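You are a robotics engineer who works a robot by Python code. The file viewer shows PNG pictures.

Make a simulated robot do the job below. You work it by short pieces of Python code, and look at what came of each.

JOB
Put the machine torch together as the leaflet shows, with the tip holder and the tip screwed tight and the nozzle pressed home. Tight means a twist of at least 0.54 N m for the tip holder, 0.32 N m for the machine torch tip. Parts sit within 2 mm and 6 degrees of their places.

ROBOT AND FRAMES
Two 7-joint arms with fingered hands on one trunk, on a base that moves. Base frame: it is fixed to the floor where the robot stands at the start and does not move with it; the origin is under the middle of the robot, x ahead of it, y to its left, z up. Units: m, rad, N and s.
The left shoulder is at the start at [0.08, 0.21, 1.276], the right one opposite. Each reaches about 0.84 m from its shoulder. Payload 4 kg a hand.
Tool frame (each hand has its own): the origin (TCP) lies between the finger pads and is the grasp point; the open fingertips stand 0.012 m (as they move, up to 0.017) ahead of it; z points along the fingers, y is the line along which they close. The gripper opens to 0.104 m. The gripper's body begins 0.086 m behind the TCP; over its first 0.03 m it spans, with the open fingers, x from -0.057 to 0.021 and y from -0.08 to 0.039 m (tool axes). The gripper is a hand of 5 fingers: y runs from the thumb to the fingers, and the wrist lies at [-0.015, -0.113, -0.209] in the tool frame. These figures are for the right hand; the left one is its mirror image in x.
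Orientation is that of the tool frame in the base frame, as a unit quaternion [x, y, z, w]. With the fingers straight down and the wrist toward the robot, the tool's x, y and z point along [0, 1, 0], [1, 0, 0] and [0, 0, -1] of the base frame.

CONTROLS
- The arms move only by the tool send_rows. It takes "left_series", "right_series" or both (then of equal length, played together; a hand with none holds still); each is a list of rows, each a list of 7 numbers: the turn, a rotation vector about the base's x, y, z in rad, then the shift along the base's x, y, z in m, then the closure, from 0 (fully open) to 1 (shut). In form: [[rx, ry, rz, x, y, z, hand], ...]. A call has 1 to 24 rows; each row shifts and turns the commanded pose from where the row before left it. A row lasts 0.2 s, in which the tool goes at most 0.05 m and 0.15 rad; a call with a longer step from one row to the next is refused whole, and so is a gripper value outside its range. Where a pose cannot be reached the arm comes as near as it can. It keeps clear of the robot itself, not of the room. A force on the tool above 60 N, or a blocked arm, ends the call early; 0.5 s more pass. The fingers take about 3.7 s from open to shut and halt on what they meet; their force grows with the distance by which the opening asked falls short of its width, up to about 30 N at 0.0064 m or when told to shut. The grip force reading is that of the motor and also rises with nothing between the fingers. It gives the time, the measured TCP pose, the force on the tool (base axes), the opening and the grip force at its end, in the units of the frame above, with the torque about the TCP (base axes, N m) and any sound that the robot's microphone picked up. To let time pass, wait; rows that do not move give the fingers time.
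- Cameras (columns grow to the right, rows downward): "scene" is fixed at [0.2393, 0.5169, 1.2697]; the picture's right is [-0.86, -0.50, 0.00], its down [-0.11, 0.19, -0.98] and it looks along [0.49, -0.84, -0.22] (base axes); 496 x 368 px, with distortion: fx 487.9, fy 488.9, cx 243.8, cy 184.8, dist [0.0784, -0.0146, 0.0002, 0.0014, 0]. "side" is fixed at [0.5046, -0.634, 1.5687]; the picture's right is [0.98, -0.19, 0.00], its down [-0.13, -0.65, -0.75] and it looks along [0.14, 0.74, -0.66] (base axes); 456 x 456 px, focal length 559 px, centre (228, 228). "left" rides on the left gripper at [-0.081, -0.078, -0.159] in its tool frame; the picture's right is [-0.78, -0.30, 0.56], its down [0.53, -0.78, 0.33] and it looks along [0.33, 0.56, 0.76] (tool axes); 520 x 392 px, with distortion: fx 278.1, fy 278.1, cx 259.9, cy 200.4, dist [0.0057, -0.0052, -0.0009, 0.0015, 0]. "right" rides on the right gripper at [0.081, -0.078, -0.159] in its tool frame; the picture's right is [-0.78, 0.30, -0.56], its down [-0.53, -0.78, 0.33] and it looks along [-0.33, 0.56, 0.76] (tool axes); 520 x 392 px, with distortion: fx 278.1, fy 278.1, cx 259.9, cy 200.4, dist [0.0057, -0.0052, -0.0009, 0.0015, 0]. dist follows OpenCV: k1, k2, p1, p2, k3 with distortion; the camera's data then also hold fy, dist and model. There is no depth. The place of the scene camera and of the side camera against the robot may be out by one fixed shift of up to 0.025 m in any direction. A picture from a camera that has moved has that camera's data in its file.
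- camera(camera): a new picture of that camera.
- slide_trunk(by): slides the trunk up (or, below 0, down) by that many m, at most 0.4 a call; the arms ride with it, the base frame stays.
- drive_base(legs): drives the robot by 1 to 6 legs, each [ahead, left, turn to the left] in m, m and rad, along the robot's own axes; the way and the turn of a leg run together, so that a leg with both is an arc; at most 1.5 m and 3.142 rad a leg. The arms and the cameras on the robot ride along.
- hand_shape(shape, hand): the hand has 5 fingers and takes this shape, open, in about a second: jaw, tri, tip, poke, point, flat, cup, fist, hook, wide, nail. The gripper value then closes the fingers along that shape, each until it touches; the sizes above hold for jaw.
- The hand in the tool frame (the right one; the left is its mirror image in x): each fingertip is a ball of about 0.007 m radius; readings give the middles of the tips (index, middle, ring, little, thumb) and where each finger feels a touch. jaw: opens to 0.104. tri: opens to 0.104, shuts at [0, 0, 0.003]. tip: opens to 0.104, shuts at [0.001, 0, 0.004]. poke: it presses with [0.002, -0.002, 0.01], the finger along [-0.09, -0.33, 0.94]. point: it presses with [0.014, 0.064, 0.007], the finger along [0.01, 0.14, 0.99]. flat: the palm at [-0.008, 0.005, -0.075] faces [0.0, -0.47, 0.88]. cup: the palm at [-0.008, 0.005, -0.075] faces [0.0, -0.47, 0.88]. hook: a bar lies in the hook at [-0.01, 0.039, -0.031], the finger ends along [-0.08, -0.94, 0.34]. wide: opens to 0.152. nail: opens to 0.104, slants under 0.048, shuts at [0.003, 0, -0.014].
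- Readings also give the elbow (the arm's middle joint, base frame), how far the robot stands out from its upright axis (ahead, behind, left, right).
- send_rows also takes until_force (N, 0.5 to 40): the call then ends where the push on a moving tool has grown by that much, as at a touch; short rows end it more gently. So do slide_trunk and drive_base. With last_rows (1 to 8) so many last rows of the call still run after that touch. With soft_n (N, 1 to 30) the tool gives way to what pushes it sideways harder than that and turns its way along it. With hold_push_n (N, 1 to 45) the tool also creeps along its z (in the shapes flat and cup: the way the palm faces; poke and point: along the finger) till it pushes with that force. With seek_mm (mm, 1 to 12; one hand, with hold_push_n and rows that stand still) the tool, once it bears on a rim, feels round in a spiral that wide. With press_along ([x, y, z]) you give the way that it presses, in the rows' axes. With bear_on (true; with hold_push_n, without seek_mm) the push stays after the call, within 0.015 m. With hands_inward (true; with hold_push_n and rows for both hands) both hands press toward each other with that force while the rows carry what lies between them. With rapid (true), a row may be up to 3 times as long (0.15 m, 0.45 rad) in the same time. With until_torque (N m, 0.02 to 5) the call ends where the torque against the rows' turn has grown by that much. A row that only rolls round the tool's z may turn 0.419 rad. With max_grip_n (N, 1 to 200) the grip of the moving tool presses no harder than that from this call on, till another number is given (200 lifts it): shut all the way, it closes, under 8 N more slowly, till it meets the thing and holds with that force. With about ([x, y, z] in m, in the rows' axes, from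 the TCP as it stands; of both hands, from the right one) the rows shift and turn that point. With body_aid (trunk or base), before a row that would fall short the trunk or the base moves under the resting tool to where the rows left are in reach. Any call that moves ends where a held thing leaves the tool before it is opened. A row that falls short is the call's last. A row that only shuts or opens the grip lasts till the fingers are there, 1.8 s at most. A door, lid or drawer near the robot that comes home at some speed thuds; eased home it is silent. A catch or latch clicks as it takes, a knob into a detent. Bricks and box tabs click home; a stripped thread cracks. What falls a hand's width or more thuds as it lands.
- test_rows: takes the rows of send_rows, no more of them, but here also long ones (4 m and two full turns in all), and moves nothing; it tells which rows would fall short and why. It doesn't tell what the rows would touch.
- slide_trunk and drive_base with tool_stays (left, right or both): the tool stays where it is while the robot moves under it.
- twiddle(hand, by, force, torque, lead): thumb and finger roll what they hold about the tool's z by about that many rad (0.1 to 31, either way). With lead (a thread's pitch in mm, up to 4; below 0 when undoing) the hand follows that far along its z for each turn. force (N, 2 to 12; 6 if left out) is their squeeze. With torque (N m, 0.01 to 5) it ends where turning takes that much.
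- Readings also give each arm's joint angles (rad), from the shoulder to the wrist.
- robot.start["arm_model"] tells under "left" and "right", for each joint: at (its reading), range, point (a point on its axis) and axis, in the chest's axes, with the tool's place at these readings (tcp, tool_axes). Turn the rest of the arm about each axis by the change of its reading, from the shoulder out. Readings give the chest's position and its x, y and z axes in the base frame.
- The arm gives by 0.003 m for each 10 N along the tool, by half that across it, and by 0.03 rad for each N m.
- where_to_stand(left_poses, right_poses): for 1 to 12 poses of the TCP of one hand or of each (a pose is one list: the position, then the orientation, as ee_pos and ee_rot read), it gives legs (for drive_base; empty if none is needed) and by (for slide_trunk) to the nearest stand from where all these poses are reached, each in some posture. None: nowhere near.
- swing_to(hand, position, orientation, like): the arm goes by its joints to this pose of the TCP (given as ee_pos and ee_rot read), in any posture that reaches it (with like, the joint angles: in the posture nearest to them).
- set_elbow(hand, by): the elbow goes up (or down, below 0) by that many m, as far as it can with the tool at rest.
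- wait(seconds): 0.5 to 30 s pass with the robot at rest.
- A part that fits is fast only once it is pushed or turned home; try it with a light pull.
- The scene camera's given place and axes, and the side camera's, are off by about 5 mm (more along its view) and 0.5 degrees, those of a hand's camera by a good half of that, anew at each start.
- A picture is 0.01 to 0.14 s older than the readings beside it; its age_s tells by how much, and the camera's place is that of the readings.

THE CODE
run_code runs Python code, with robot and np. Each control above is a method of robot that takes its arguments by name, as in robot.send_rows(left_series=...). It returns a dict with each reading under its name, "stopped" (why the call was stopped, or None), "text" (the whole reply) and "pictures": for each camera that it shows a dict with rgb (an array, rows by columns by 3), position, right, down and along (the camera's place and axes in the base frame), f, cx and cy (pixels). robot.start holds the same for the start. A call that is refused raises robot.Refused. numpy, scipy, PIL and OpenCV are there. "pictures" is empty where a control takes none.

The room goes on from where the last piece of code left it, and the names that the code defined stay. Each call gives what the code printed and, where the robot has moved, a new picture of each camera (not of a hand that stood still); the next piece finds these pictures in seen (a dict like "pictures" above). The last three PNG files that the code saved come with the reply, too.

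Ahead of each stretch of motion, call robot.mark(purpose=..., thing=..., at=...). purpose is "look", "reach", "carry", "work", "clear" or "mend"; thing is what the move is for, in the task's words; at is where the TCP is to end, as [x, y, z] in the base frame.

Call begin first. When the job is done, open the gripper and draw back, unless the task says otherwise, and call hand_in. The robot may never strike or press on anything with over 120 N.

Request:
begin()

```text
The code runs in /workdir/runs/start0.
t: 0.0
left_ee_pos: [0.4533, 0.1244, 1.18]
left_ee_rot: [0.708, 0.707, 0.0, -0.002]
left_ft_force: [-0.3, -0.4, 0.7]
left_torque: [0.0, -0.03, 0.01]
left_finger_gap: 0.1036
left_finger_force: 0.0
left_shape: jaw
left_fingertips: [[-0.0063, 0.0573, 0.0032], [0.0109, 0.0587, 0.0041], [0.0283, 0.0601, -0.0003], [0.0425, 0.0571, -0.0187], [-0.0006, -0.0595, 0.0024]]
left_joint angles: [-0.881, 1.166, 0.677, 2.007, -0.937, -2.014, -0.517]
left_elbow: [0.2427, -0.0034, 1.1458]
right_ee_pos: [0.4913, -0.2899, 1.208]
right_ee_rot: [0.707, 0.707, 0.0, -0.001]
right_ft_force: [0.0, -0.2, 0.4]
right_torque: [0.01, 0.0, -0.02]
right_finger_gap: 0.1036
right_finger_force: 0.0
right_shape: jaw
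right_fingertips: [[0.0058, 0.0584, 0.0034], [-0.0109, 0.0595, 0.0037], [-0.028, 0.0589, -0.0005], [-0.0423, 0.0574, -0.0188], [-0.0003, -0.0587, 0.002]]
right_joint angles: [0.791, 1.232, -0.571, 1.805, 0.873, -2.014, 0.377]
right_elbow: [0.2678, -0.4177, 1.1593]
trunk travel left (down, up): [-0.651, 0.189]
robot x, y, heading: [-0.0027, -0.0013, -0.001]
stands out: [0.568, 0.27, 0.299, 0.49]
chest position: [0.0031, -0.0023, 1.2756]
chest axes: [[1.0, 0.0, -0.0026], [0.0, 1.0, 0.0012], [0.0026, -0.0012, 1.0]]
at 0 s; pictures: scene, right, left, side
```

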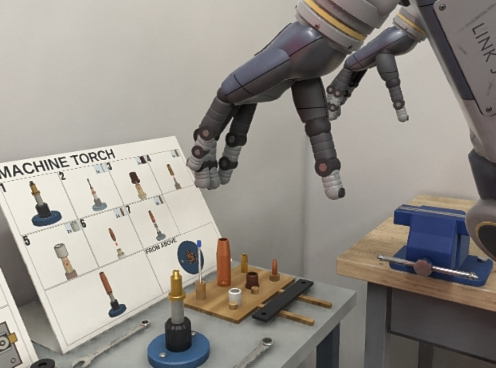

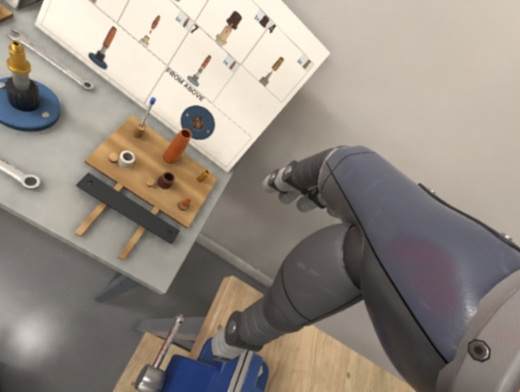

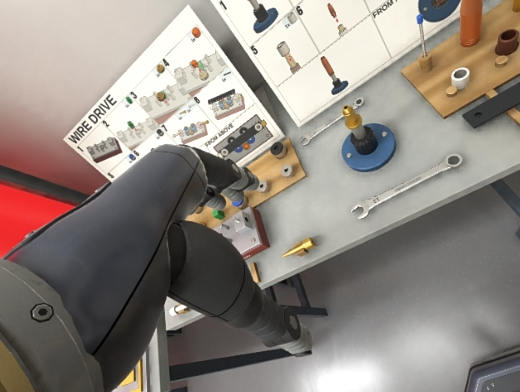

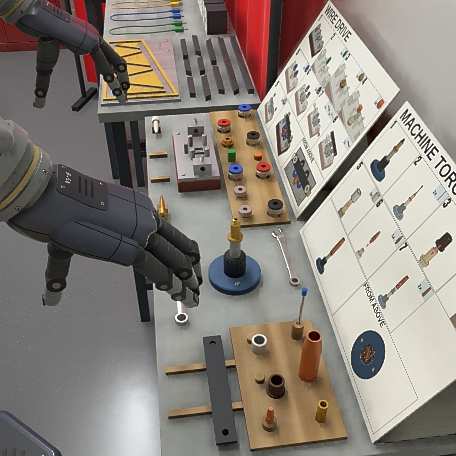

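```python
from PIL import Image
import cv2, os
print(robot.start.keys())
P=robot.start['pictures']
for k,v in P.items():
    print(k,{a:(b if a!='rgb' else b.shape) for a,b in v.items()})
def crop(p,box,s,name):
    im=Image.fromarray(p['rgb'] if isinstance(p,dict) else p).crop(box)
    im=im.resize((int(im.width*s),int(im.height*s)),Image.LANCZOS); im.save(name)
crop(P['scene'],(0,130,250,368),5,'a.png')
crop(P['side'],(290,90,456,456),4,'b.png')
crop(P['right'],(0,0,340,280),4,'c.png')
print(robot.start['arm_model'])
```

```text
dict_keys(['stopped', 'text', 't', 'left_ee_pos', 'left_ee_rot', 'left_ft_force', 'left_torque', 'left_finger_gap', 'left_finger_force', 'left_shape', 'left_fingertips', 'left_joint angles', 'left_elbow', 'right_ee_pos', 'right_ee_rot', 'right_ft_force', 'right_torque', 'right_finger_gap', 'right_finger_force', 'right_shape', 'right_fingertips', 'right_joint angles', 'right_elbow', 'trunk travel left (down, up)', 'robot x, y, heading', 'stands out', 'chest position', 'chest axes', 'pictures', 'arm_model'])
scene {'position': array([0.2393, 0.5169, 1.2697]), 'right': array([-0.8637, -0.5041,  0.    ]), 'down': array([-0.1112,  0.1905, -0.9754]), 'along': array([ 0.4916, -0.8424, -0.2206]), 'f': 487.9, 'cx': 243.8, 'cy': 184.8, 'fy': 488.9, 'dist': array([ 0.0784, -0.0146,  0.0002,  0.0014,  0.    ]), 'model': 'radial', 'age_s': 0.048, 'rgb': (368, 496, 3)}
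right {'position': array([ 0.4139, -0.2081,  1.3663]), 'right': array([ 0.2947, -0.7775,  0.5555]), 'down': array([-0.7782, -0.5327, -0.3328]), 'along': array([ 0.5546, -0.3342, -0.7621]), 'f': 278.1, 'cx': 259.9, 'cy': 200.4, 'fy': 278.1, 'dist': array([ 0.0057, -0.0052, -0.0009,  0.0015,  0.    ]), 'model': 'radial', 'age_s': 0.022, 'rgb': (392, 520, 3)}
left {'position': array([0.3747, 0.0417, 1.3401]), 'right': array([-0.2978, -0.7751, -0.5573]), 'down': array([-0.7771,  0.536 , -0.3301]), 'along': array([ 0.5545,  0.3347, -0.7619]), 'f': 278.1, 'cx': 259.9, 'cy': 200.4, 'fy': 278.1, 'dist': array([ 0.0057, -0.0052, -0.0009,  0.0015,  0.    ]), 'model': 'radial', 'age_s': 0.045, 'rgb': (392, 520, 3)}
side {'position': array([ 0.5046, -0.634 ,  1.5687]), 'right': array([ 0.9816, -0.1912,  0.    ]), 'down': array([-0.1261, -0.6474, -0.7517]), 'along': array([ 0.1437,  0.7378, -0.6595]), 'f': 558.8, 'cx': 228.0, 'cy': 228.0, 'age_s': 0.081, 'rgb': (456, 456, 3)}
{'left': {'at': [-0.88209, 1.16623, 0.67719, 2.00783, -0.93672, -2.01428, -0.51679], 'range': [[-1.8675, 1.8675], [-1.15192, 2.16421], [-2.56563, 2.56563], [0.03491, 2.56563], [-2.86234, 2.86234], [-2.00713, 2.00713], [-3.00197, 3.00197]], 'point': [[0.0766, 0.2116, 0.07], [0.0767, 0.2116, 0.0], [0.1294, 0.1476, -0.0352], [0.2387, -0.0048, -0.1317], [0.2575, 0.0497, -0.0524], [0.3321, 0.141, 0.1141], [0.3745, 0.1409, 0.0584]], 'axis': [[-0.0026, 0.0012, 1.0], [-0.7721, -0.6355, -0.0012], [-0.5852, 0.7103, 0.3913], [-0.4465, -0.685, 0.5756], [-0.3657, -0.4475, -0.8161], [0.3933, -0.869, 0.3002], [-0.605, 0.0012, 0.7962]], 'slides': [False, False, False, False, False, False, False], 'tcp': [0.4464, 0.1257, -0.0946], 'tool_axes': [[0.0001, 1.0, -0.0015], [1.0, -0.0001, 0.004], [0.004, -0.0015, -1.0]]}, 'right': {'at':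 [0.79133, 1.23255, -0.57142, 1.80537, 0.87214, -2.01463, 0.37734], 'range': [[-1.8675, 1.8675], [-1.15192, 2.16421], [-2.56563, 2.56563], [0.03491, 2.56563], [-2.86234, 2.86234], [-2.00713, 2.00713], [-3.00197, 3.00197]], 'point': [[0.0766, -0.2084, 0.0705], [0.0767, -0.2084, 0.0005], [0.1365, -0.2689, -0.0291], [0.2643, -0.4135, -0.1142], [0.288, -0.3693, -0.0299], [0.3713, -0.3012, 0.1434], [0.4137, -0.3013, 0.0877]], 'axis': [[0.0026, -0.0012, -1.0], [-0.7113, -0.7029, -0.001], [0.6639, -0.6714, -0.3294], [-0.4734, -0.7183, 0.5099], [0.4087, 0.3336, 0.8495], [0.293, -0.9295, 0.2241], [0.605, -0.0012, -0.7962]], 'slides': [False, False, False, False, False, False, False], 'tcp': [0.4857, -0.2865, -0.0654], 'tool_axes': [[0.0004, 1.0, -0.0012], [1.0, -0.0004, 0.004], [0.004, -0.0012, -1.0]]}}
at 0 s; pictures: a.png, b.png, c.png
```

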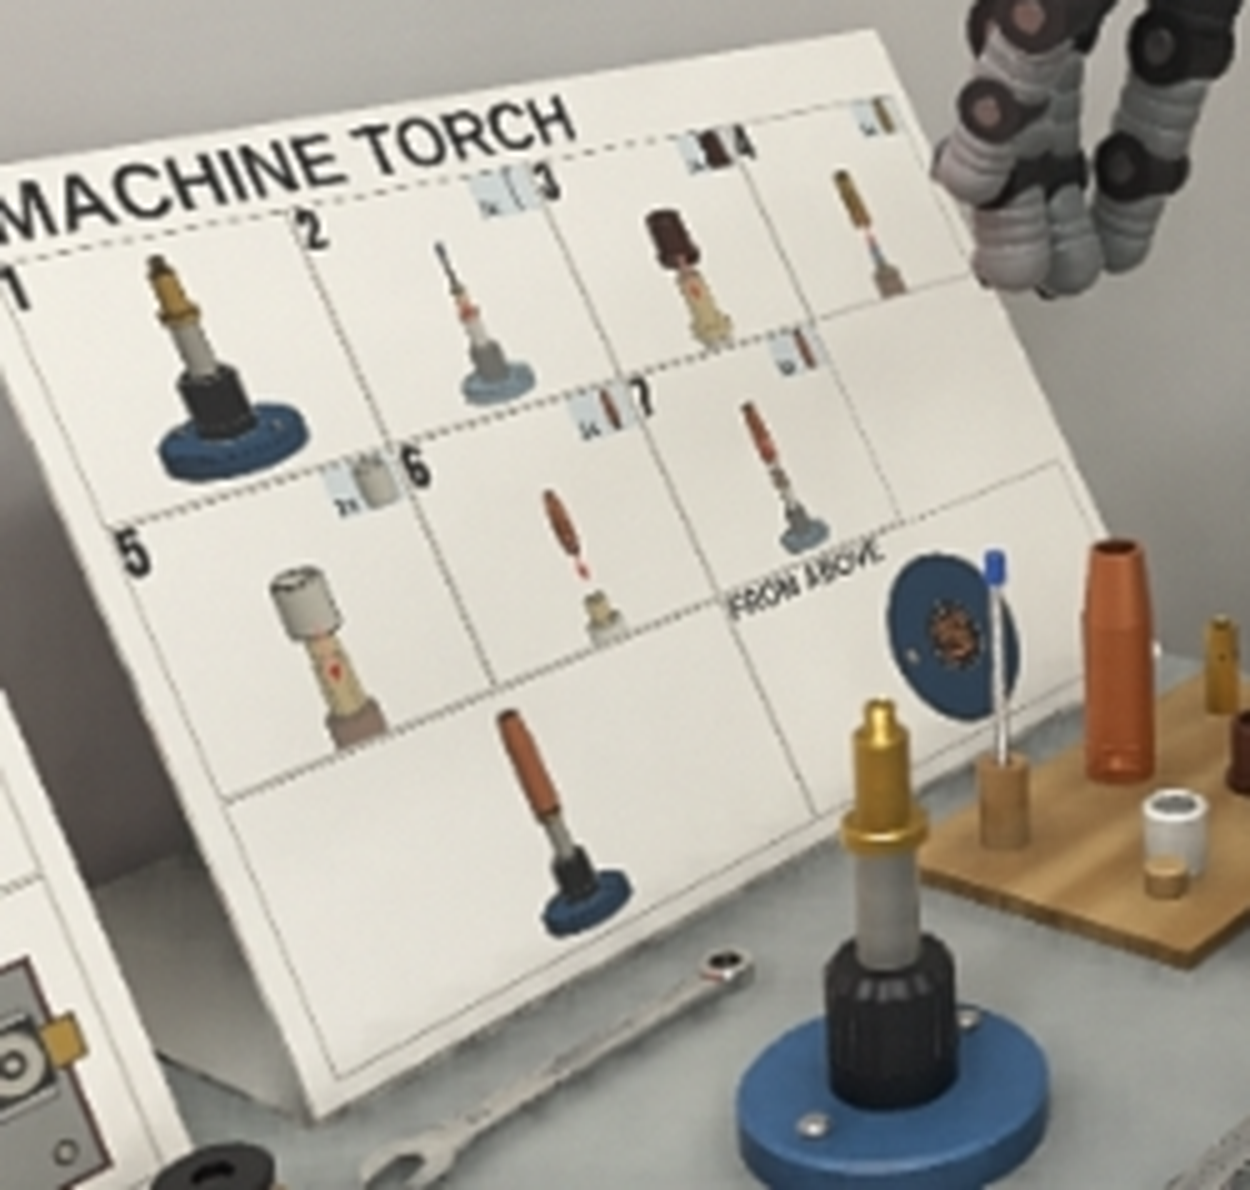

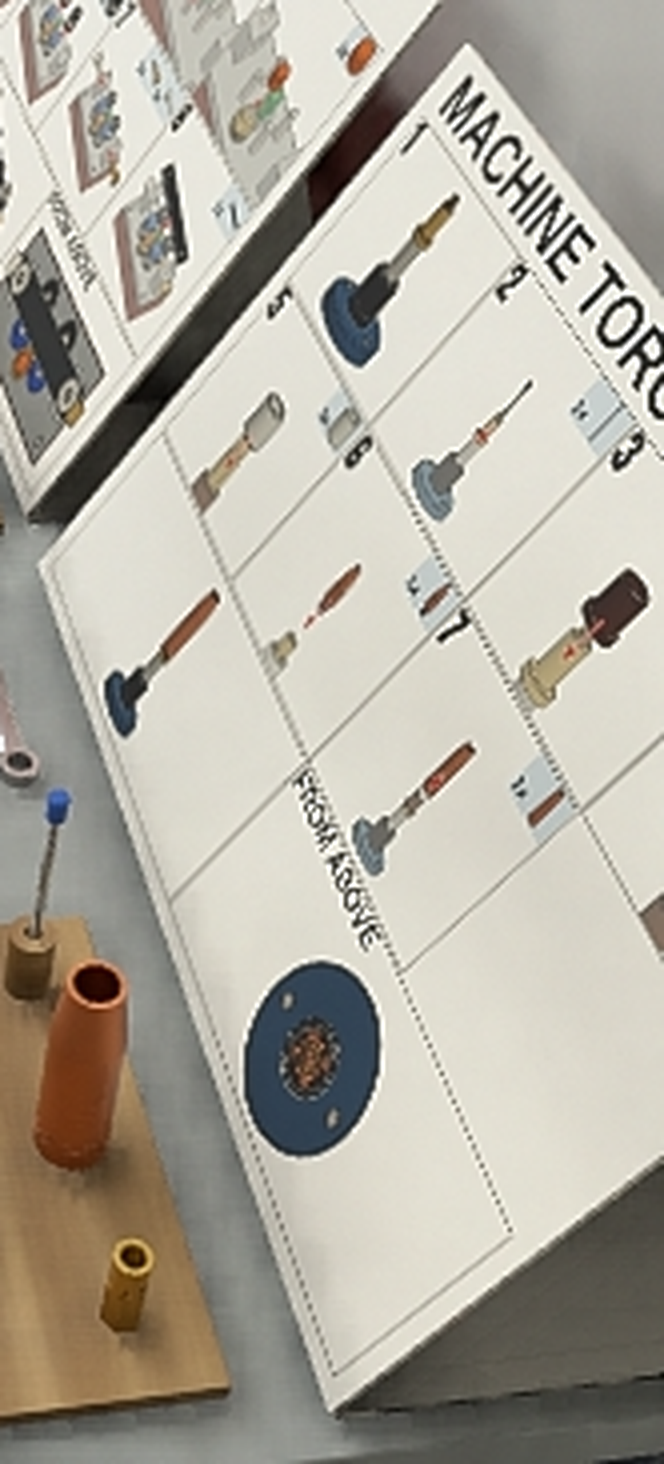

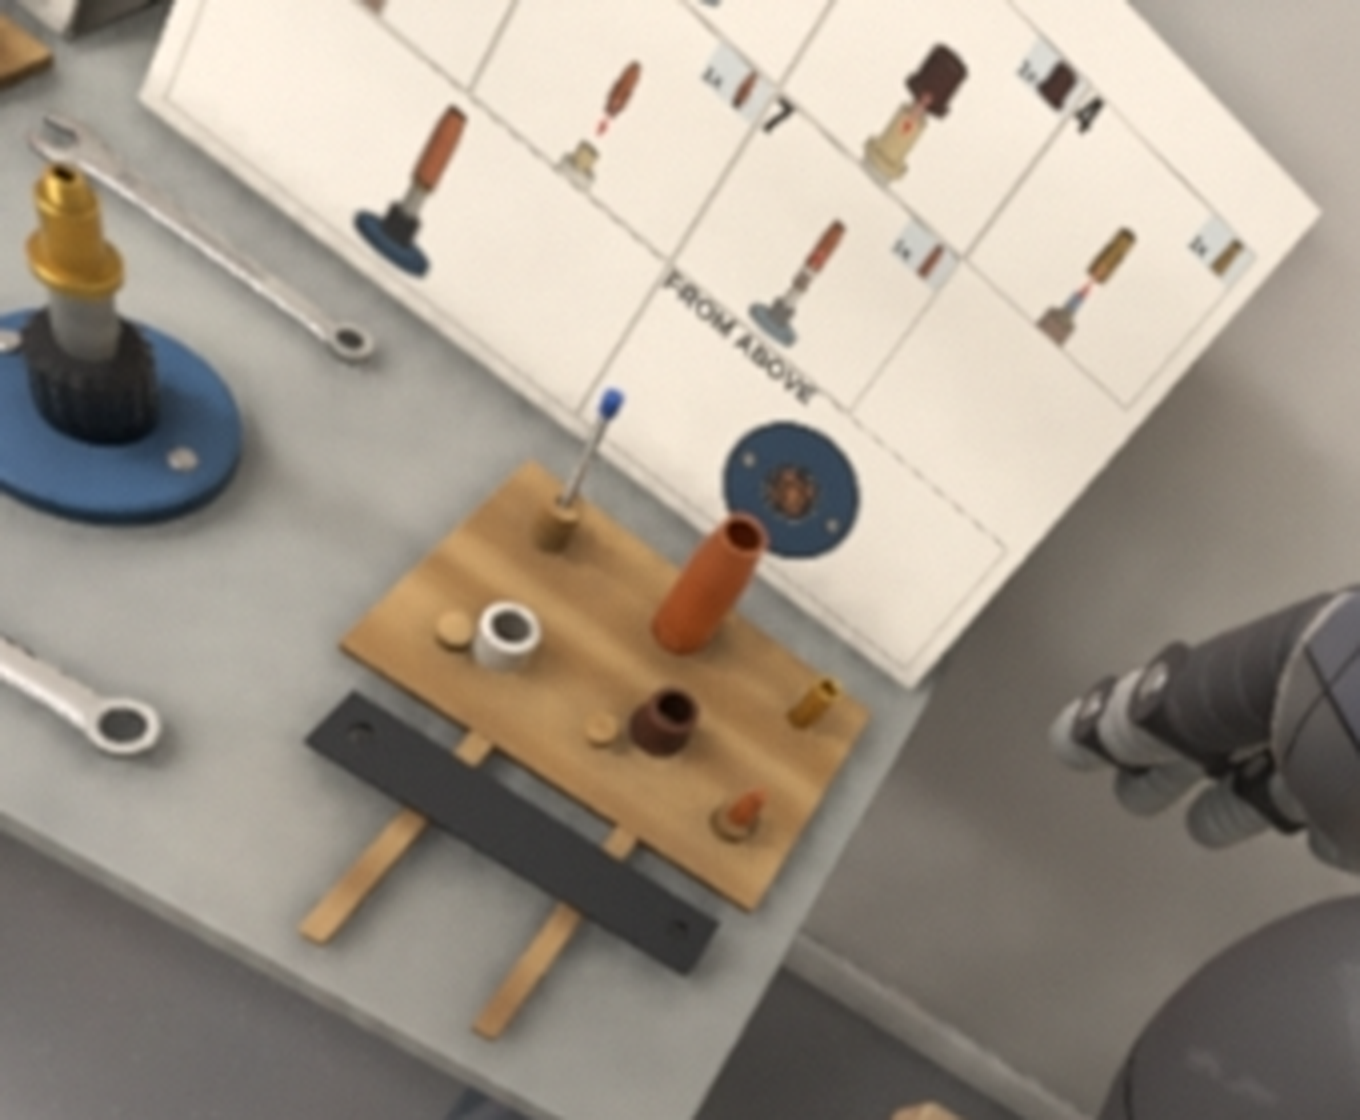

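```python
import time
def grab(cam,n=6):
    acc=None
    for i in range(n):
        p=robot.camera(camera=cam)['pictures'][cam]
        acc=p['rgb'].astype(float) if acc is None else acc+p['rgb']
    p=dict(p); p['f32']=acc/n; p['rgb']=np.clip(acc/n+.5,0,255).astype(np.uint8); return p
t0=time.time()
P0={c:grab(c,8) for c in ['scene','side','left','right']}
print(time.time()-t0)
crop(P0['scene'],(140,220,340,368),7,'a.png')
crop(P0['side'],(150,200,370,456),5,'b.png')
crop(P0['left'],(240,0,520,230),5,'c.png')
print(robot.camera(camera='side')['text'])
```

```text
7.411108493804932
taken
at 0 s; pictures: a.png, b.png, c.png
```

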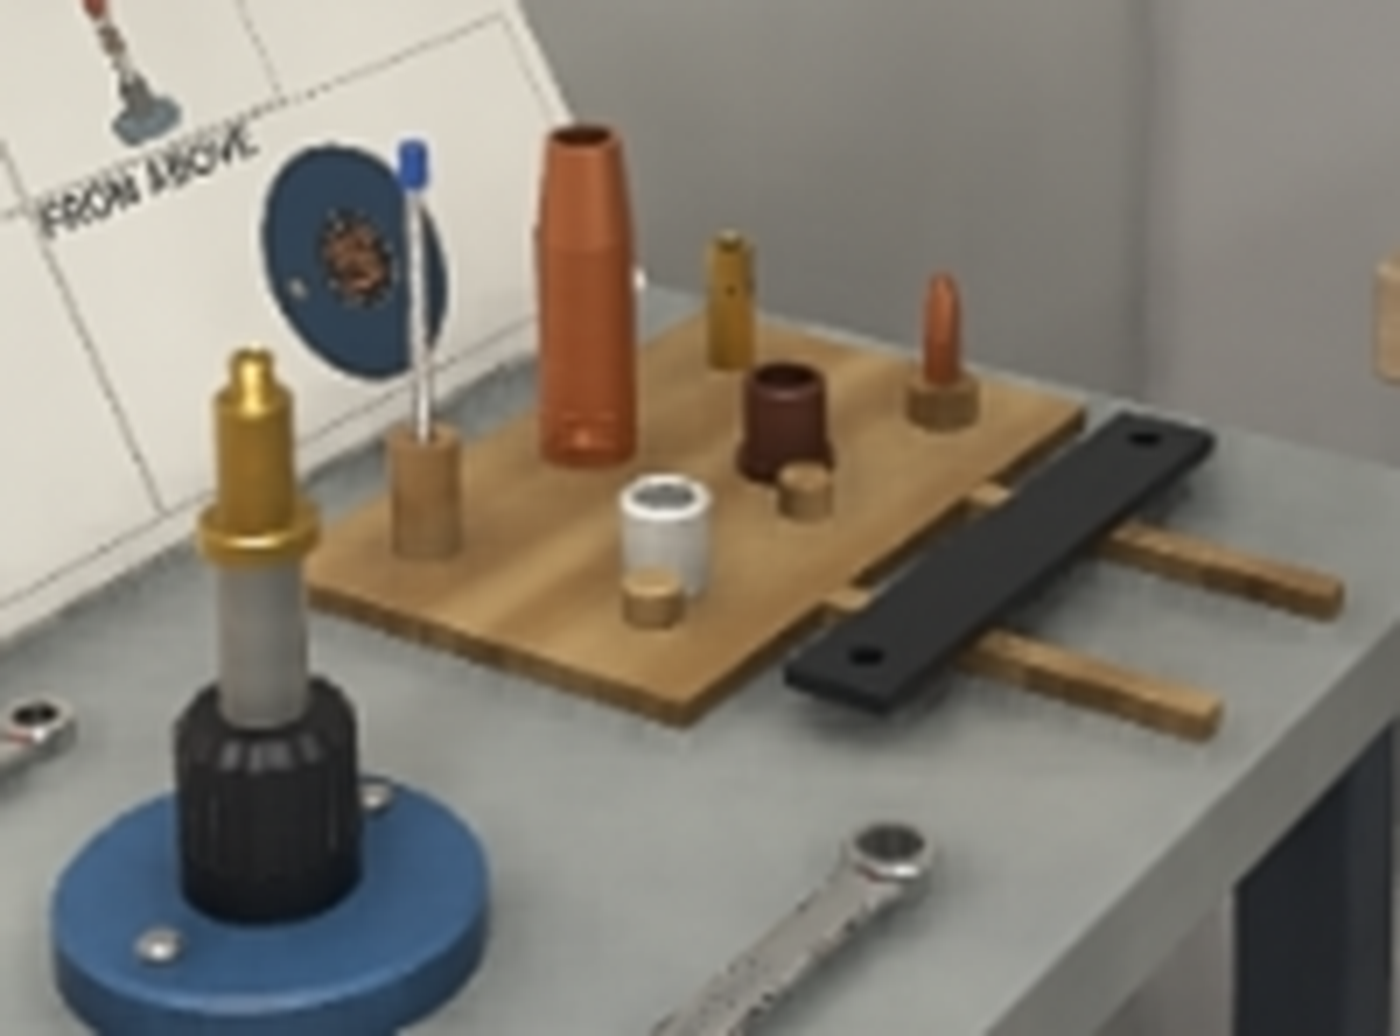

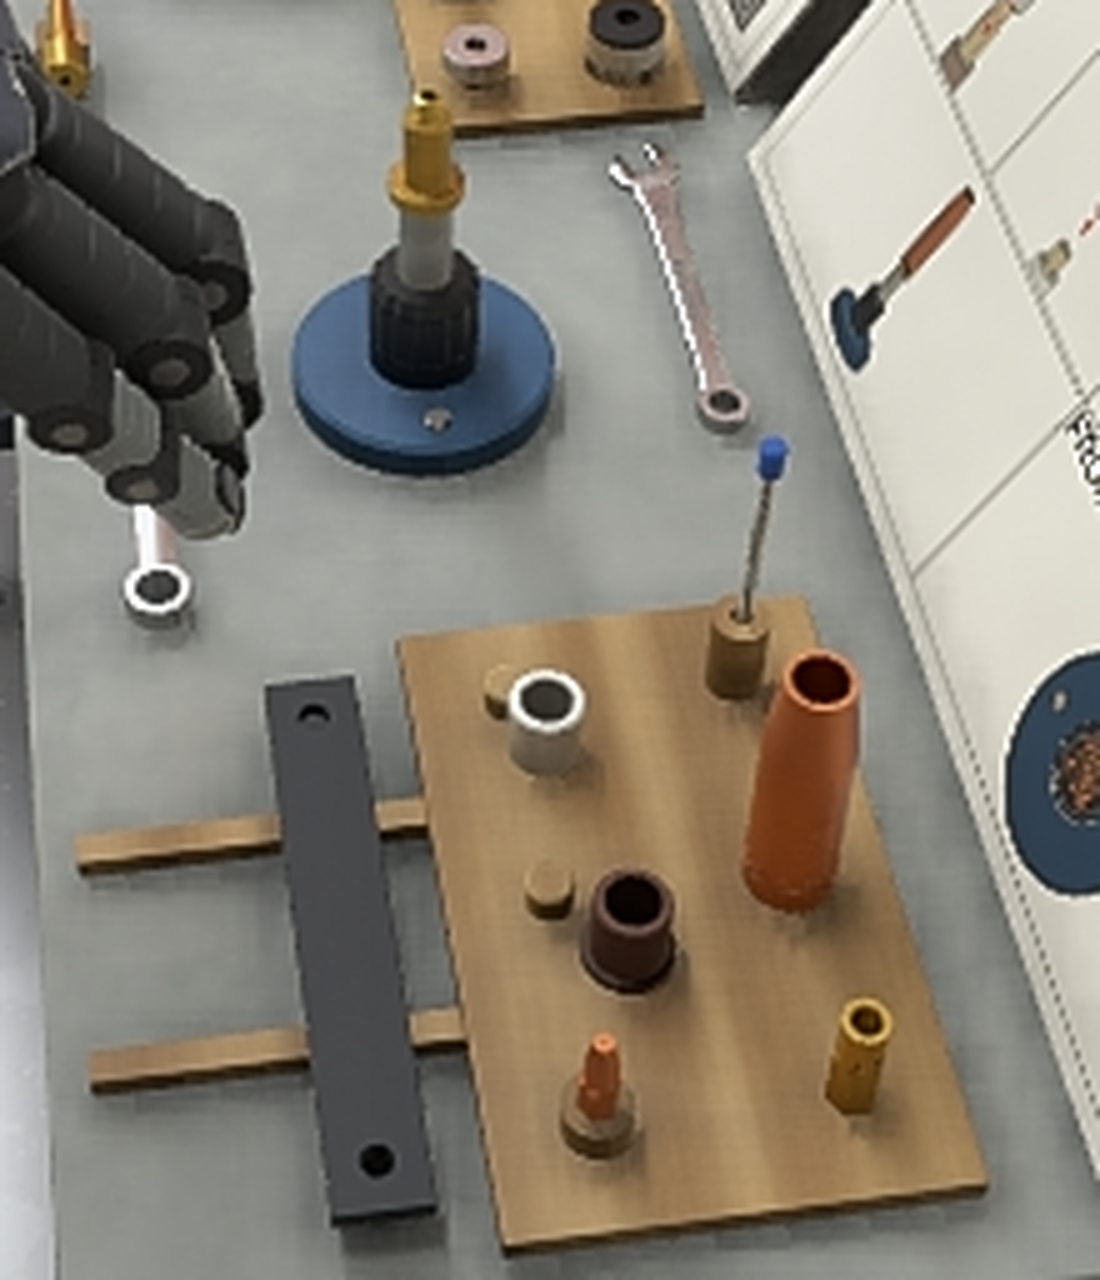

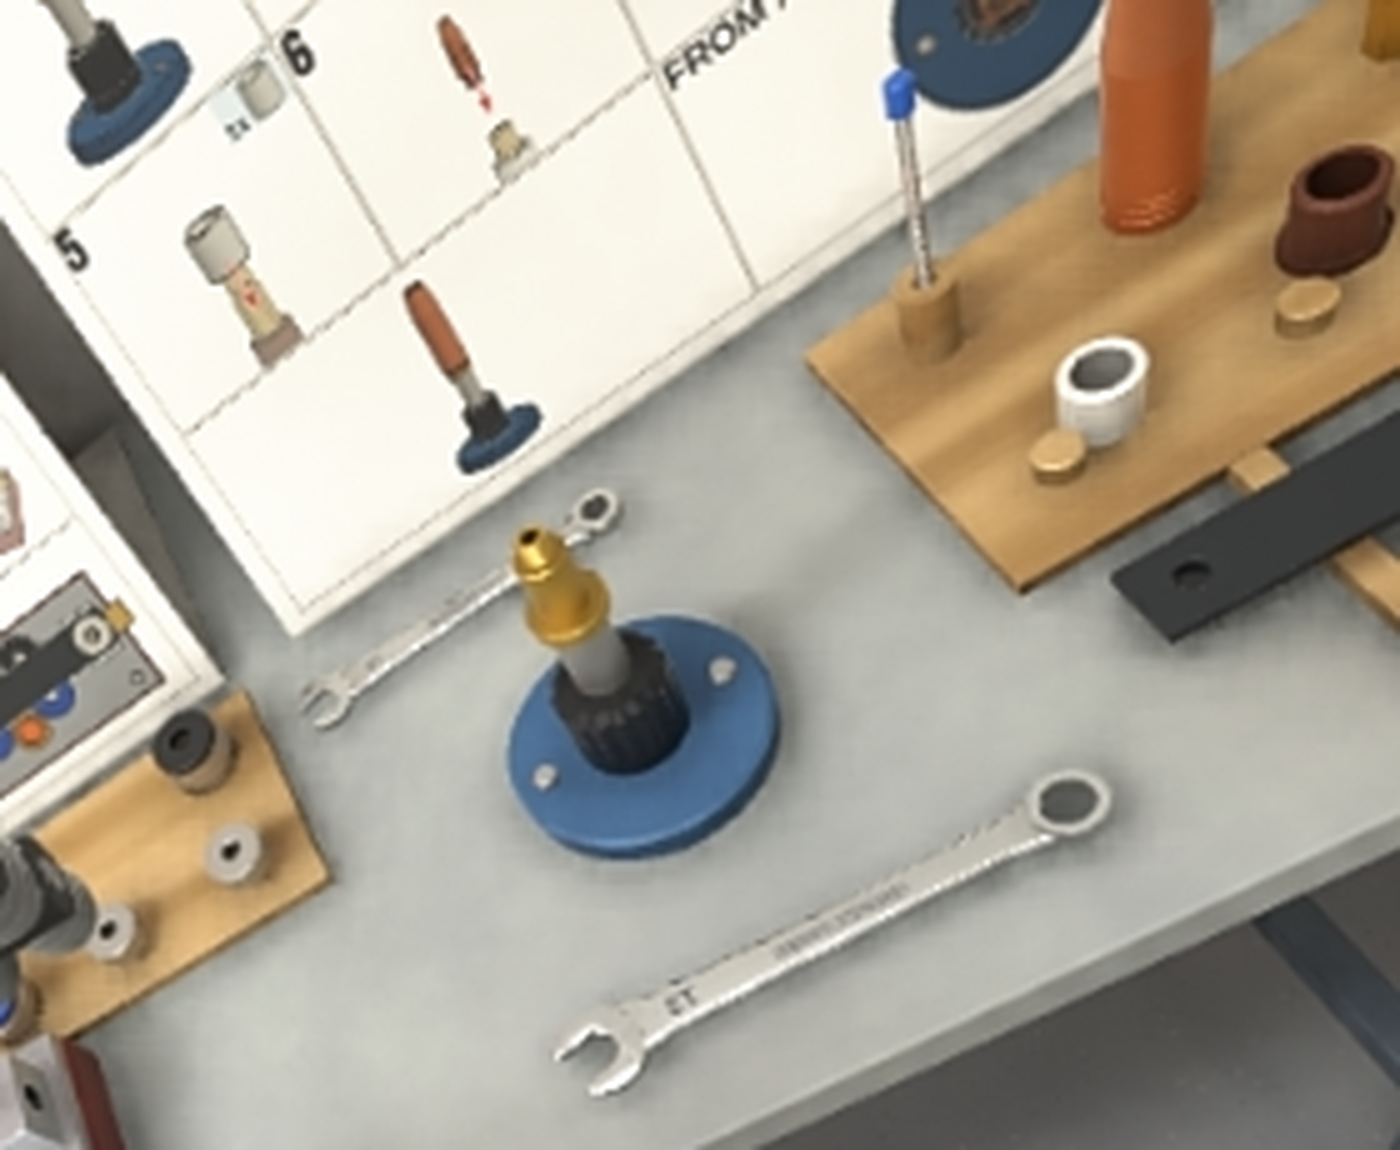

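```python
crop(P0['right'],(0,20,240,270),5,'a.png')
# rectify leaflet from the scene and side cameras
def rect(p,src,dst,size,name):
    H,_=cv2.findHomography(np.float32(src),np.float32(dst))
    Image.fromarray(cv2.warpPerspective(p['rgb'],H,size,flags=cv2.INTER_LANCZOS4)).save(name)
S=lambda x,y:(x/5-.5,y/5+130-.5)
rect(P0['scene'],[S(293,208),S(897,95),S(335,1080),S(817,815),S(225,802),S(1060,460)],[(400,100),(1450,100),(50,1150),(750,1150),(50,800),(1450,800)],(1500,1200),'b.png')
R_=lambda x,y:(x/4-.5,y/4-.5)
rect(P0['right'],[R_(165,98),R_(577,413),R_(905,663),R_(1005,548),R_(670,260),R_(1127,408)],[(50,1150),(750,1150),(1450,1150),(1450,800),(750,800),(1450,450)],(1500,1200),'c.png')
```

```text
at 0 s; pictures: a.png, b.png, c.png
```

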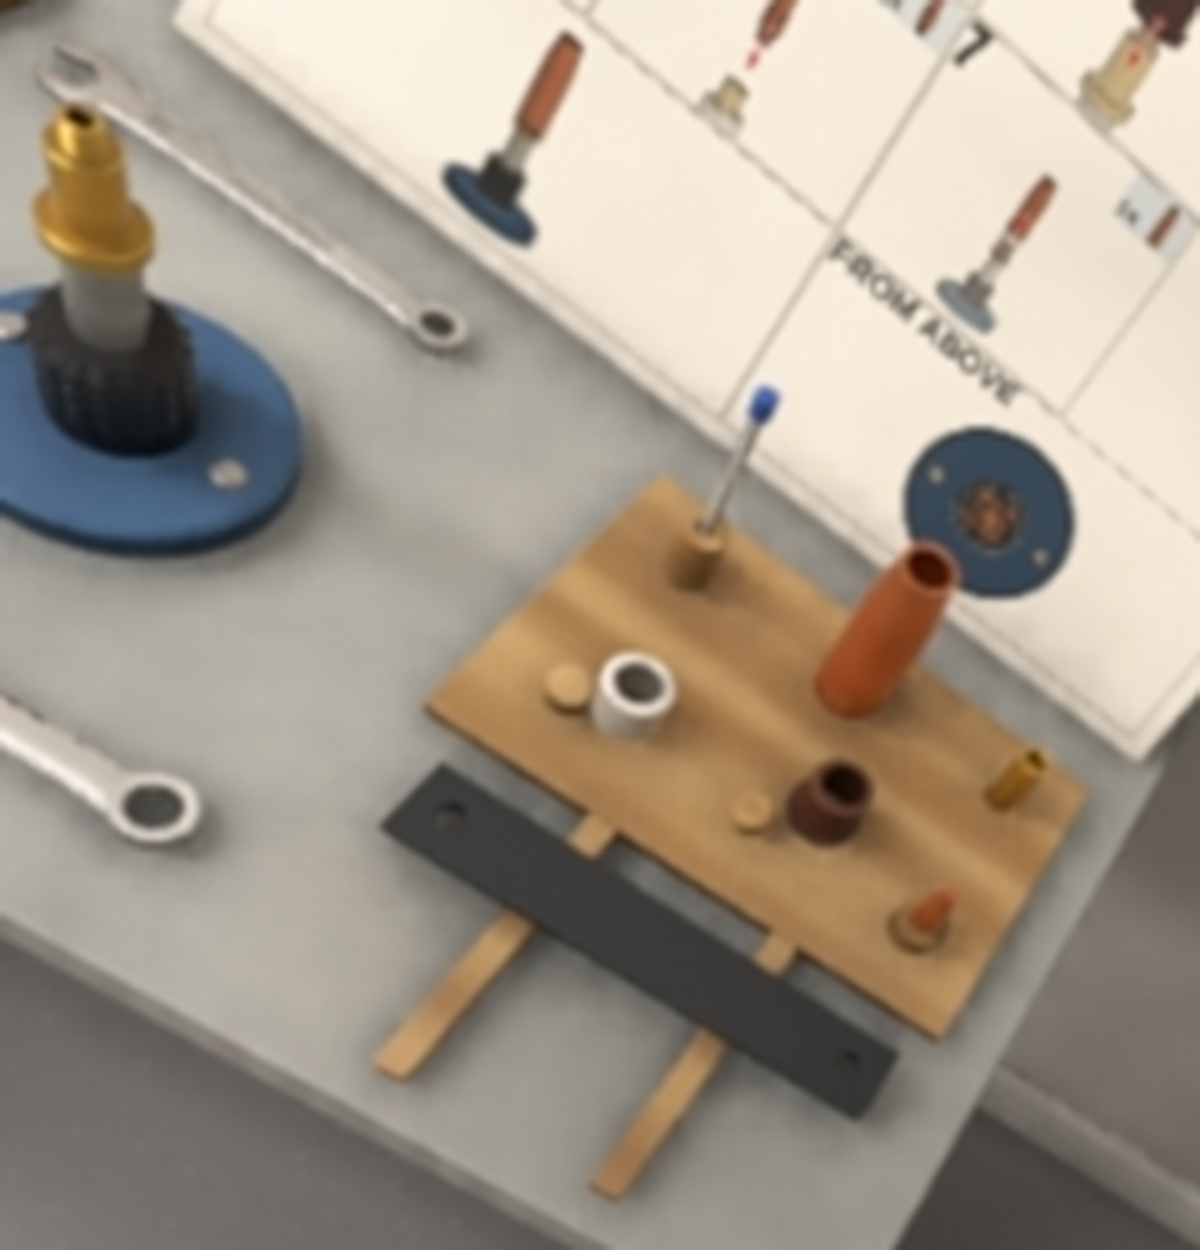

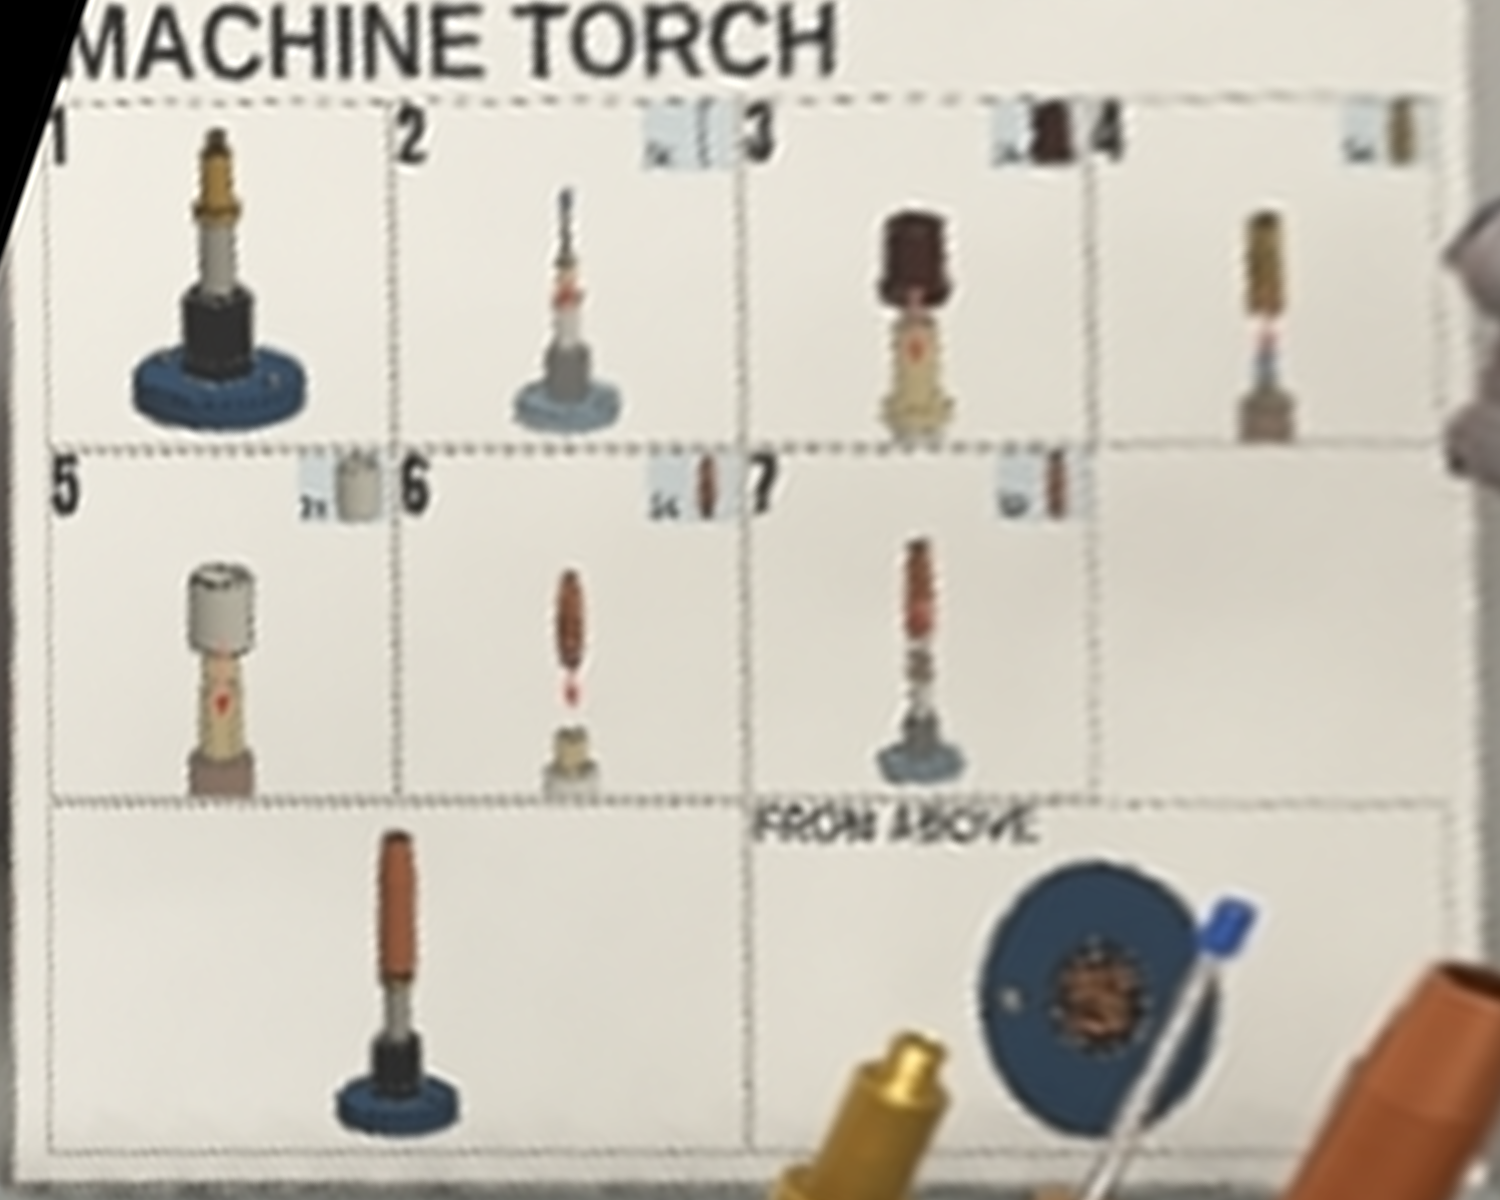

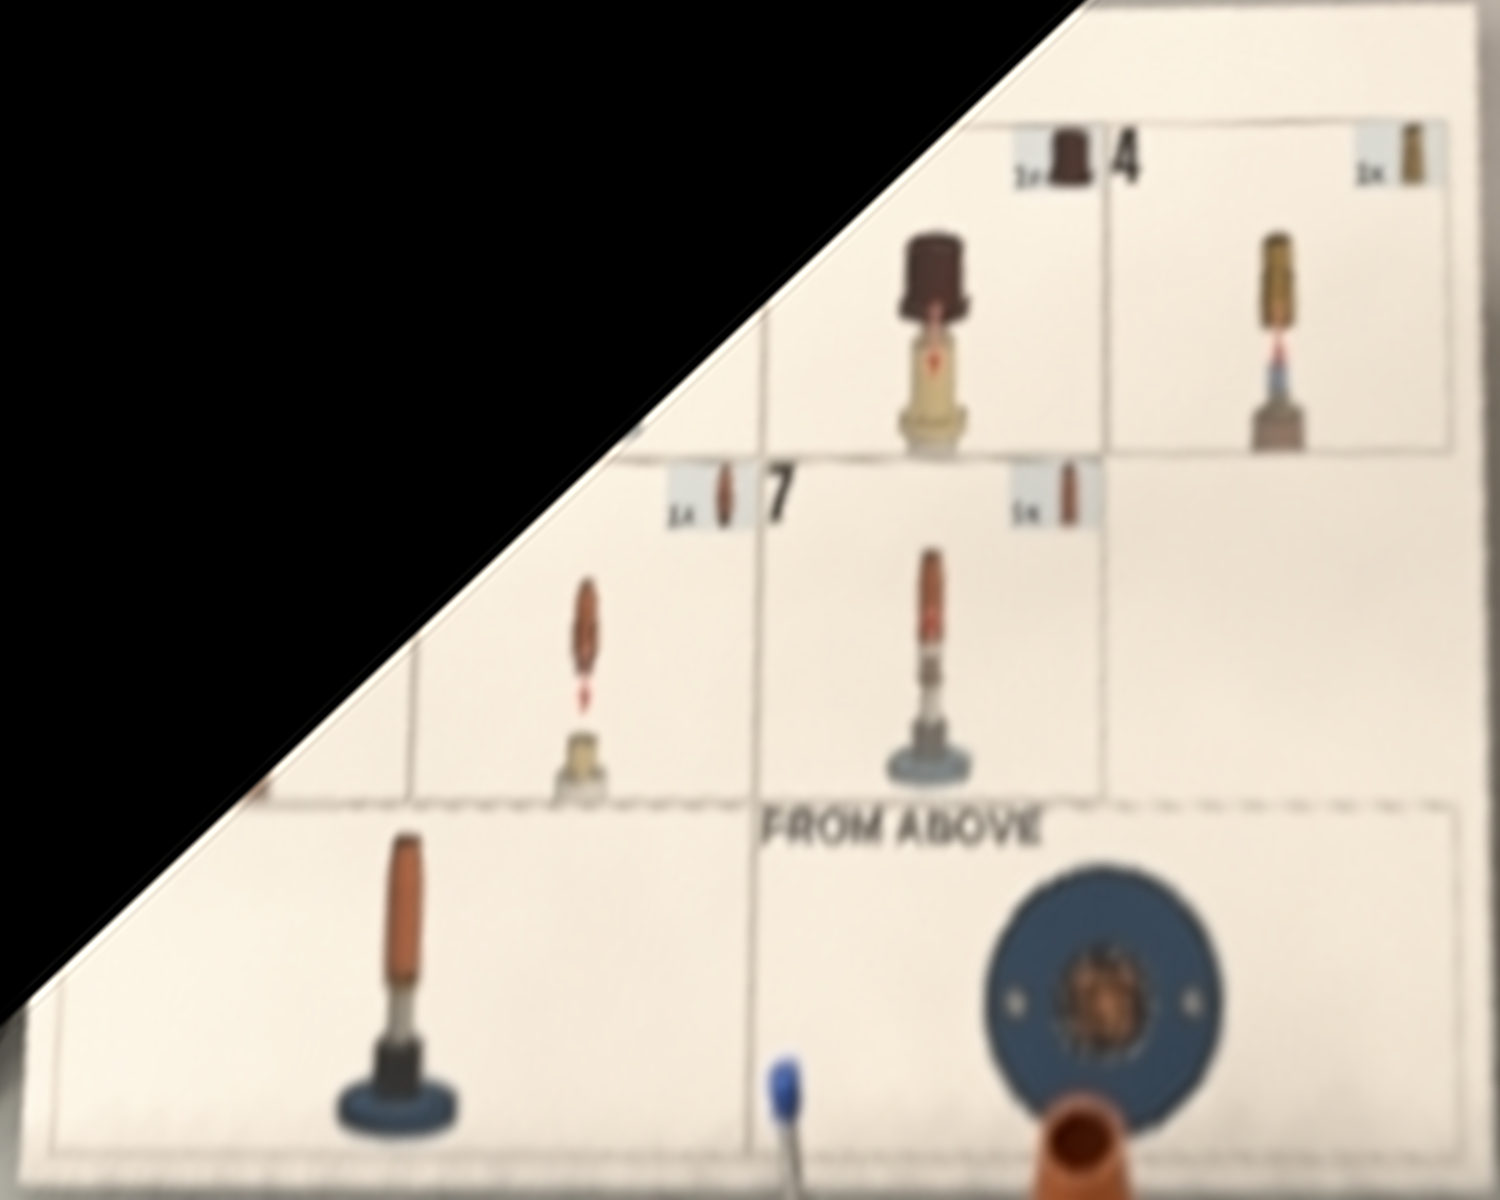

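```python
from scipy.spatial.transform import Rotation as Rot
from scipy.optimize import least_squares
np.set_printoptions(precision=4,suppress=True,linewidth=160)
def cv(off,s,d): return {k:(x/s+off[0]-.5,y/s+off[1]-.5) for k,(x,y) in d.items()}
O={}
O['scene']=cv((140,220),7,dict(neck=(252,355),liner=(413,165),noz=(581,136),hold=(731,238),tip=(943,275),ins=(785,375),dif=(666,496),peg1=(652,583),peg2=(804,475),h1=(866,655),h2=(1144,439),w13=(890,843),w8=(37,714),sp=(158,944),sm=(372,795),cpm=(683,705),cmm=(1086,407)))
O['side']=cv((150,200),5,dict(neck=(427,96),liner=(772,458),noz=(821,679),hold=(867,1020),tip=(604,1042),ins=(633,901),dif=(547,699),peg2=(549,882),h1=(313,714),h2=(377,1160),w13=(157,587),w8=(722,403),sm=(436,419),cpm=(398,638),cmm=(503,1247),cmp=(987,1184),cpp=(805,595)))
O['left']=cv((240,0),5,dict(neck=(529,538),liner=(899,94),ins=(1343,178),dif=(1102,368),peg1=(1057,451),peg2=(1309,299),h1=(1191,574),w13=(1069,799),w8=(595,509),sp=(544,776),sm=(723,669),cpm=(1021,586),cpp=(805,355)))
O['right']=cv((0,20),5,dict(neck=(77,117),liner=(764,404),noz=(931,570),hold=(1035,763),tip=(948,893),ins=(844,785),dif=(638,683),peg1=(568,684),peg2=(752,808),h1=(451,815),h2=(848,1060),w13=(153,805),w8=(436,324),sm=(228,473),sp=(8,323),cpm=(425,705),cmm=(940,1036),cmp=(1088,790),cpp=(665,475)))
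def camRt(p,c=None):
    R=np.array([p['right'],p['down'],p['along']],float)
    U,_,V=np.linalg.svd(R); R=U@V
    t=np.array(p['position'],float)
    if c is not None:
        t=t+R.T@c[3:6]; R=Rot.from_rotvec(c[:3]).as_matrix()@R
    return R,t
def proj(p,X,c=None):
    R,t=camRt(p,c); Y=(np.atleast_2d(X)-t)@R.T
    x=Y[:,0]/Y[:,2]; y=Y[:,1]/Y[:,2]
    if 'dist' in p:
        k1,k2,p1,p2,k3=p['dist']; r=x*x+y*y; g=1+k1*r+k2*r*r+k3*r**3
        x,y=x*g+2*p1*x*y+p2*(r+2*x*x), y*g+p1*(r+2*y*y)+2*p2*x*y
    return np.c_[p['f']*x+p['cx'],p.get('fy',p['f'])*y+p['cy']]
cams=['scene','side','left','right']
names=sorted({k for c in cams for k in O[c]})
def res(x):
    C=x[:24].reshape(4,6); sh=x[24:27]; X=dict(zip(names,x[27:].reshape(-1,3)))
    r=[]
    for i,c in enumerate(cams):
        ks=list(O[c]); r+=list(((proj(P0[c],[X[k] for k in ks],C[i])-np.array([O[c][k] for k in ks]))/0.4).ravel())
        R,_=camRt(P0[c])
        if i<2: r+=list(C[i,:3]/0.006)+list((C[i,3:]-R@sh)/[0.004,0.004,0.007])
        else: r+=list(C[i,:3]/0.0035)+list(C[i,3:]/0.002)
    r+=list(sh/0.015)
    r+=[(X[k][2]-X['cpm'][2])/0.0005 for k in ['cmm','cmp','cpp']]+[(X['sp'][2]-X['sm'][2])/.0005,(X['h1'][2]-X['h2'][2])/.0005]
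    return np.array(r)
x0=np.r_[np.zeros(27),np.tile([0.6,-0.1,0.95],len(names))]
s=least_squares(res,x0,loss='soft_l1')
print(s.cost,len(s.fun)); CC=dict(zip(cams,s.x[:24].reshape(4,6))); print(CC,s.x[24:27])
X=dict(zip(names,s.x[27:].reshape(-1,3)))
for k in names: print(k,X[k],[ (c,(proj(P0[c],X[k],CC[c])[0]-O[c][k]).round(1).tolist()) for c in cams if k in O[c]])
for c in cams: print(c,camRt(P0[c],CC[c])[1]-P0[c]['position'])
def over(p,c,pts,box,s,name,col=(0,255,0),rad=None):
    im=np.array(Image.fromarray(p['rgb']).crop(box).resize((int((box[2]-box[0])*s),int((box[3]-box[1])*s)),Image.LANCZOS))
    if len(pts):
      R,t=camRt(p,c)
      for Xp,uv in zip(np.atleast_2d(pts),proj(p,pts,c)):
        q=((uv+.5-box[:2])*s)
        rr=2 if rad is None else int(rad*p['f']/((Xp-t)@R[2])*s)
        cv2.circle(im,(int(q[0]),int(q[1])),rr,col,1)
    Image.fromarray(im).save(name)
def tips(r,h): return np.array(r[h+'_ee_pos'])+Rot.from_quat(r[h+'_ee_rot']).apply(r[h+'_fingertips'])
T=np.r_[tips(robot.start,'left'),tips(robot.start,'right')]
over(P0['scene'],CC['scene'],T,(170,60,430,220),5,'a.png',rad=.007)
over(P0['side'],CC['side'],T,(0,60,230,330),5,'b.png',rad=.007)
over(P0['right'],CC['right'],T,(180,130,400,392),5,'c.png',rad=.007)
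```

```text
14.009115359116631 164
{'scene': array([ 0.0034,  0.0014, -0.004 , -0.0118, -0.0126,  0.0122]), 'side': array([ 0.0003, -0.0021,  0.0023,  0.0177, -0.0036, -0.0049]), 'left': array([ 0.0024, -0.0031,  0.002 ,  0.0002,  0.0013,  0.0004]), 'right': array([ 0.0004, -0.0007, -0.0027,  0.0009, -0.0004, -0.0001])} [ 0.0167 -0.0059  0.008 ]
cmm [ 0.6187 -0.3009  0.8922] [('scene', [0.0, 0.1]), ('side', [0.2, -0.1]), ('right', [-0.1, 0.2])]
cmp [ 0.746  -0.308   0.8921] [('side', [0.1, -0.1]), ('right', [-0.1, 0.3])]
cpm [ 0.6298 -0.1041  0.8921] [('scene', [0.2, -0.1]), ('side', [-0.0, 0.3]), ('left', [-0.1, -0.1]), ('right', [-0.2, -0.5])]
cpp [ 0.758  -0.1114  0.8921] [('side', [-0.0, 0.3]), ('left', [0.0, -0.2]), ('right', [-0.4, -0.2])]
dif [ 0.6642 -0.1524  0.9158] [('scene', [-0.1, -0.1]), ('side', [-0.2, 0.1]), ('left', [-0.0, 0.1]), ('right', [0.1, -0.0])]
h1 [ 0.5983 -0.1326  0.8997] [('scene', [-0.2, -0.0]), ('side', [-0.1, 0.0]), ('left', [-0.0, 0.1]), ('right', [0.1, 0.1])]
h2 [ 0.5908 -0.2754  0.8996] [('scene', [-0.1, -0.2]), ('side', [0.1, -0.1]), ('right', [-0.2, 0.4])]
hold [ 0.7185 -0.2776  0.9297] [('scene', [0.0, 0.2]), ('side', [-0.2, 0.1]), ('right', [0.4, -0.5])]
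ins [ 0.6711 -0.2245  0.9183] [('scene', [-0.0, 0.2]), ('side', [-0.0, -0.0]), ('left', [-0.1, -0.5]), ('right', [-0.2, 0.2])]
liner [ 0.729  -0.1401  0.9933] [('scene', [-0.1, -0.2]), ('side', [0.1, -0.1]), ('left', [0.1, 0.2]), ('right', [-0.0, 0.1])]
neck [0.6605 0.0095 1.0121] [('scene', [0.0, 0.1]), ('side', [-0.2, -0.0]), ('left', [-0.1, -0.1]), ('right', [0.1, 0.1])]
noz [ 0.7231 -0.208   0.981 ] [('scene', [0.1, -0.1]), ('side', [0.1, 0.1]), ('right', [-0.3, -0.1])]
peg1 [ 0.6571 -0.1341  0.9022] [('scene', [-0.1, 0.0]), ('left', [0.1, -0.0]), ('right', [-0.1, -0.0])]
peg2 [ 0.6533 -0.2039  0.9023] [('scene', [0.3, 0.3]), ('side', [0.0, -0.1]), ('left', [-0.2, -0.2]), ('right', [0.1, 0.1])]
sm [ 0.6586 -0.0237  0.9012] [('scene', [0.2, 0.0]), ('side', [0.2, -0.2]), ('left', [0.1, 0.1]), ('right', [0.1, -0.1])]
sp [0.6625 0.0421 0.9013] [('scene', [-0.1, -0.0]), ('left', [0.1, 0.2]), ('right', [0.0, -0.1])]
tip [ 0.6495 -0.2731  0.9337] [('scene', [-0.1, 0.2]), ('side', [-0.3, -0.0]), ('right', [0.7, -0.2])]
w13 [ 0.5596 -0.0716  0.8948] [('scene', [0.1, -0.1]), ('side', [0.0, -0.0]), ('left', [-0.1, 0.2]), ('right', [0.1, -0.0])]
w8 [ 0.7556 -0.0269  0.8929] [('scene', [-0.2, -0.1]), ('side', [0.1, -0.2]), ('left', [0.4, 0.3]), ('right', [0.0, 0.1])]
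scene [ 0.0176 -0.0068  0.0096]
side [ 0.0171 -0.0047  0.0059]
left [-0.0008  0.0006 -0.0008]
right [ 0.0005 -0.0005  0.0007]
at 0 s; pictures: a.png, b.png, c.png
```

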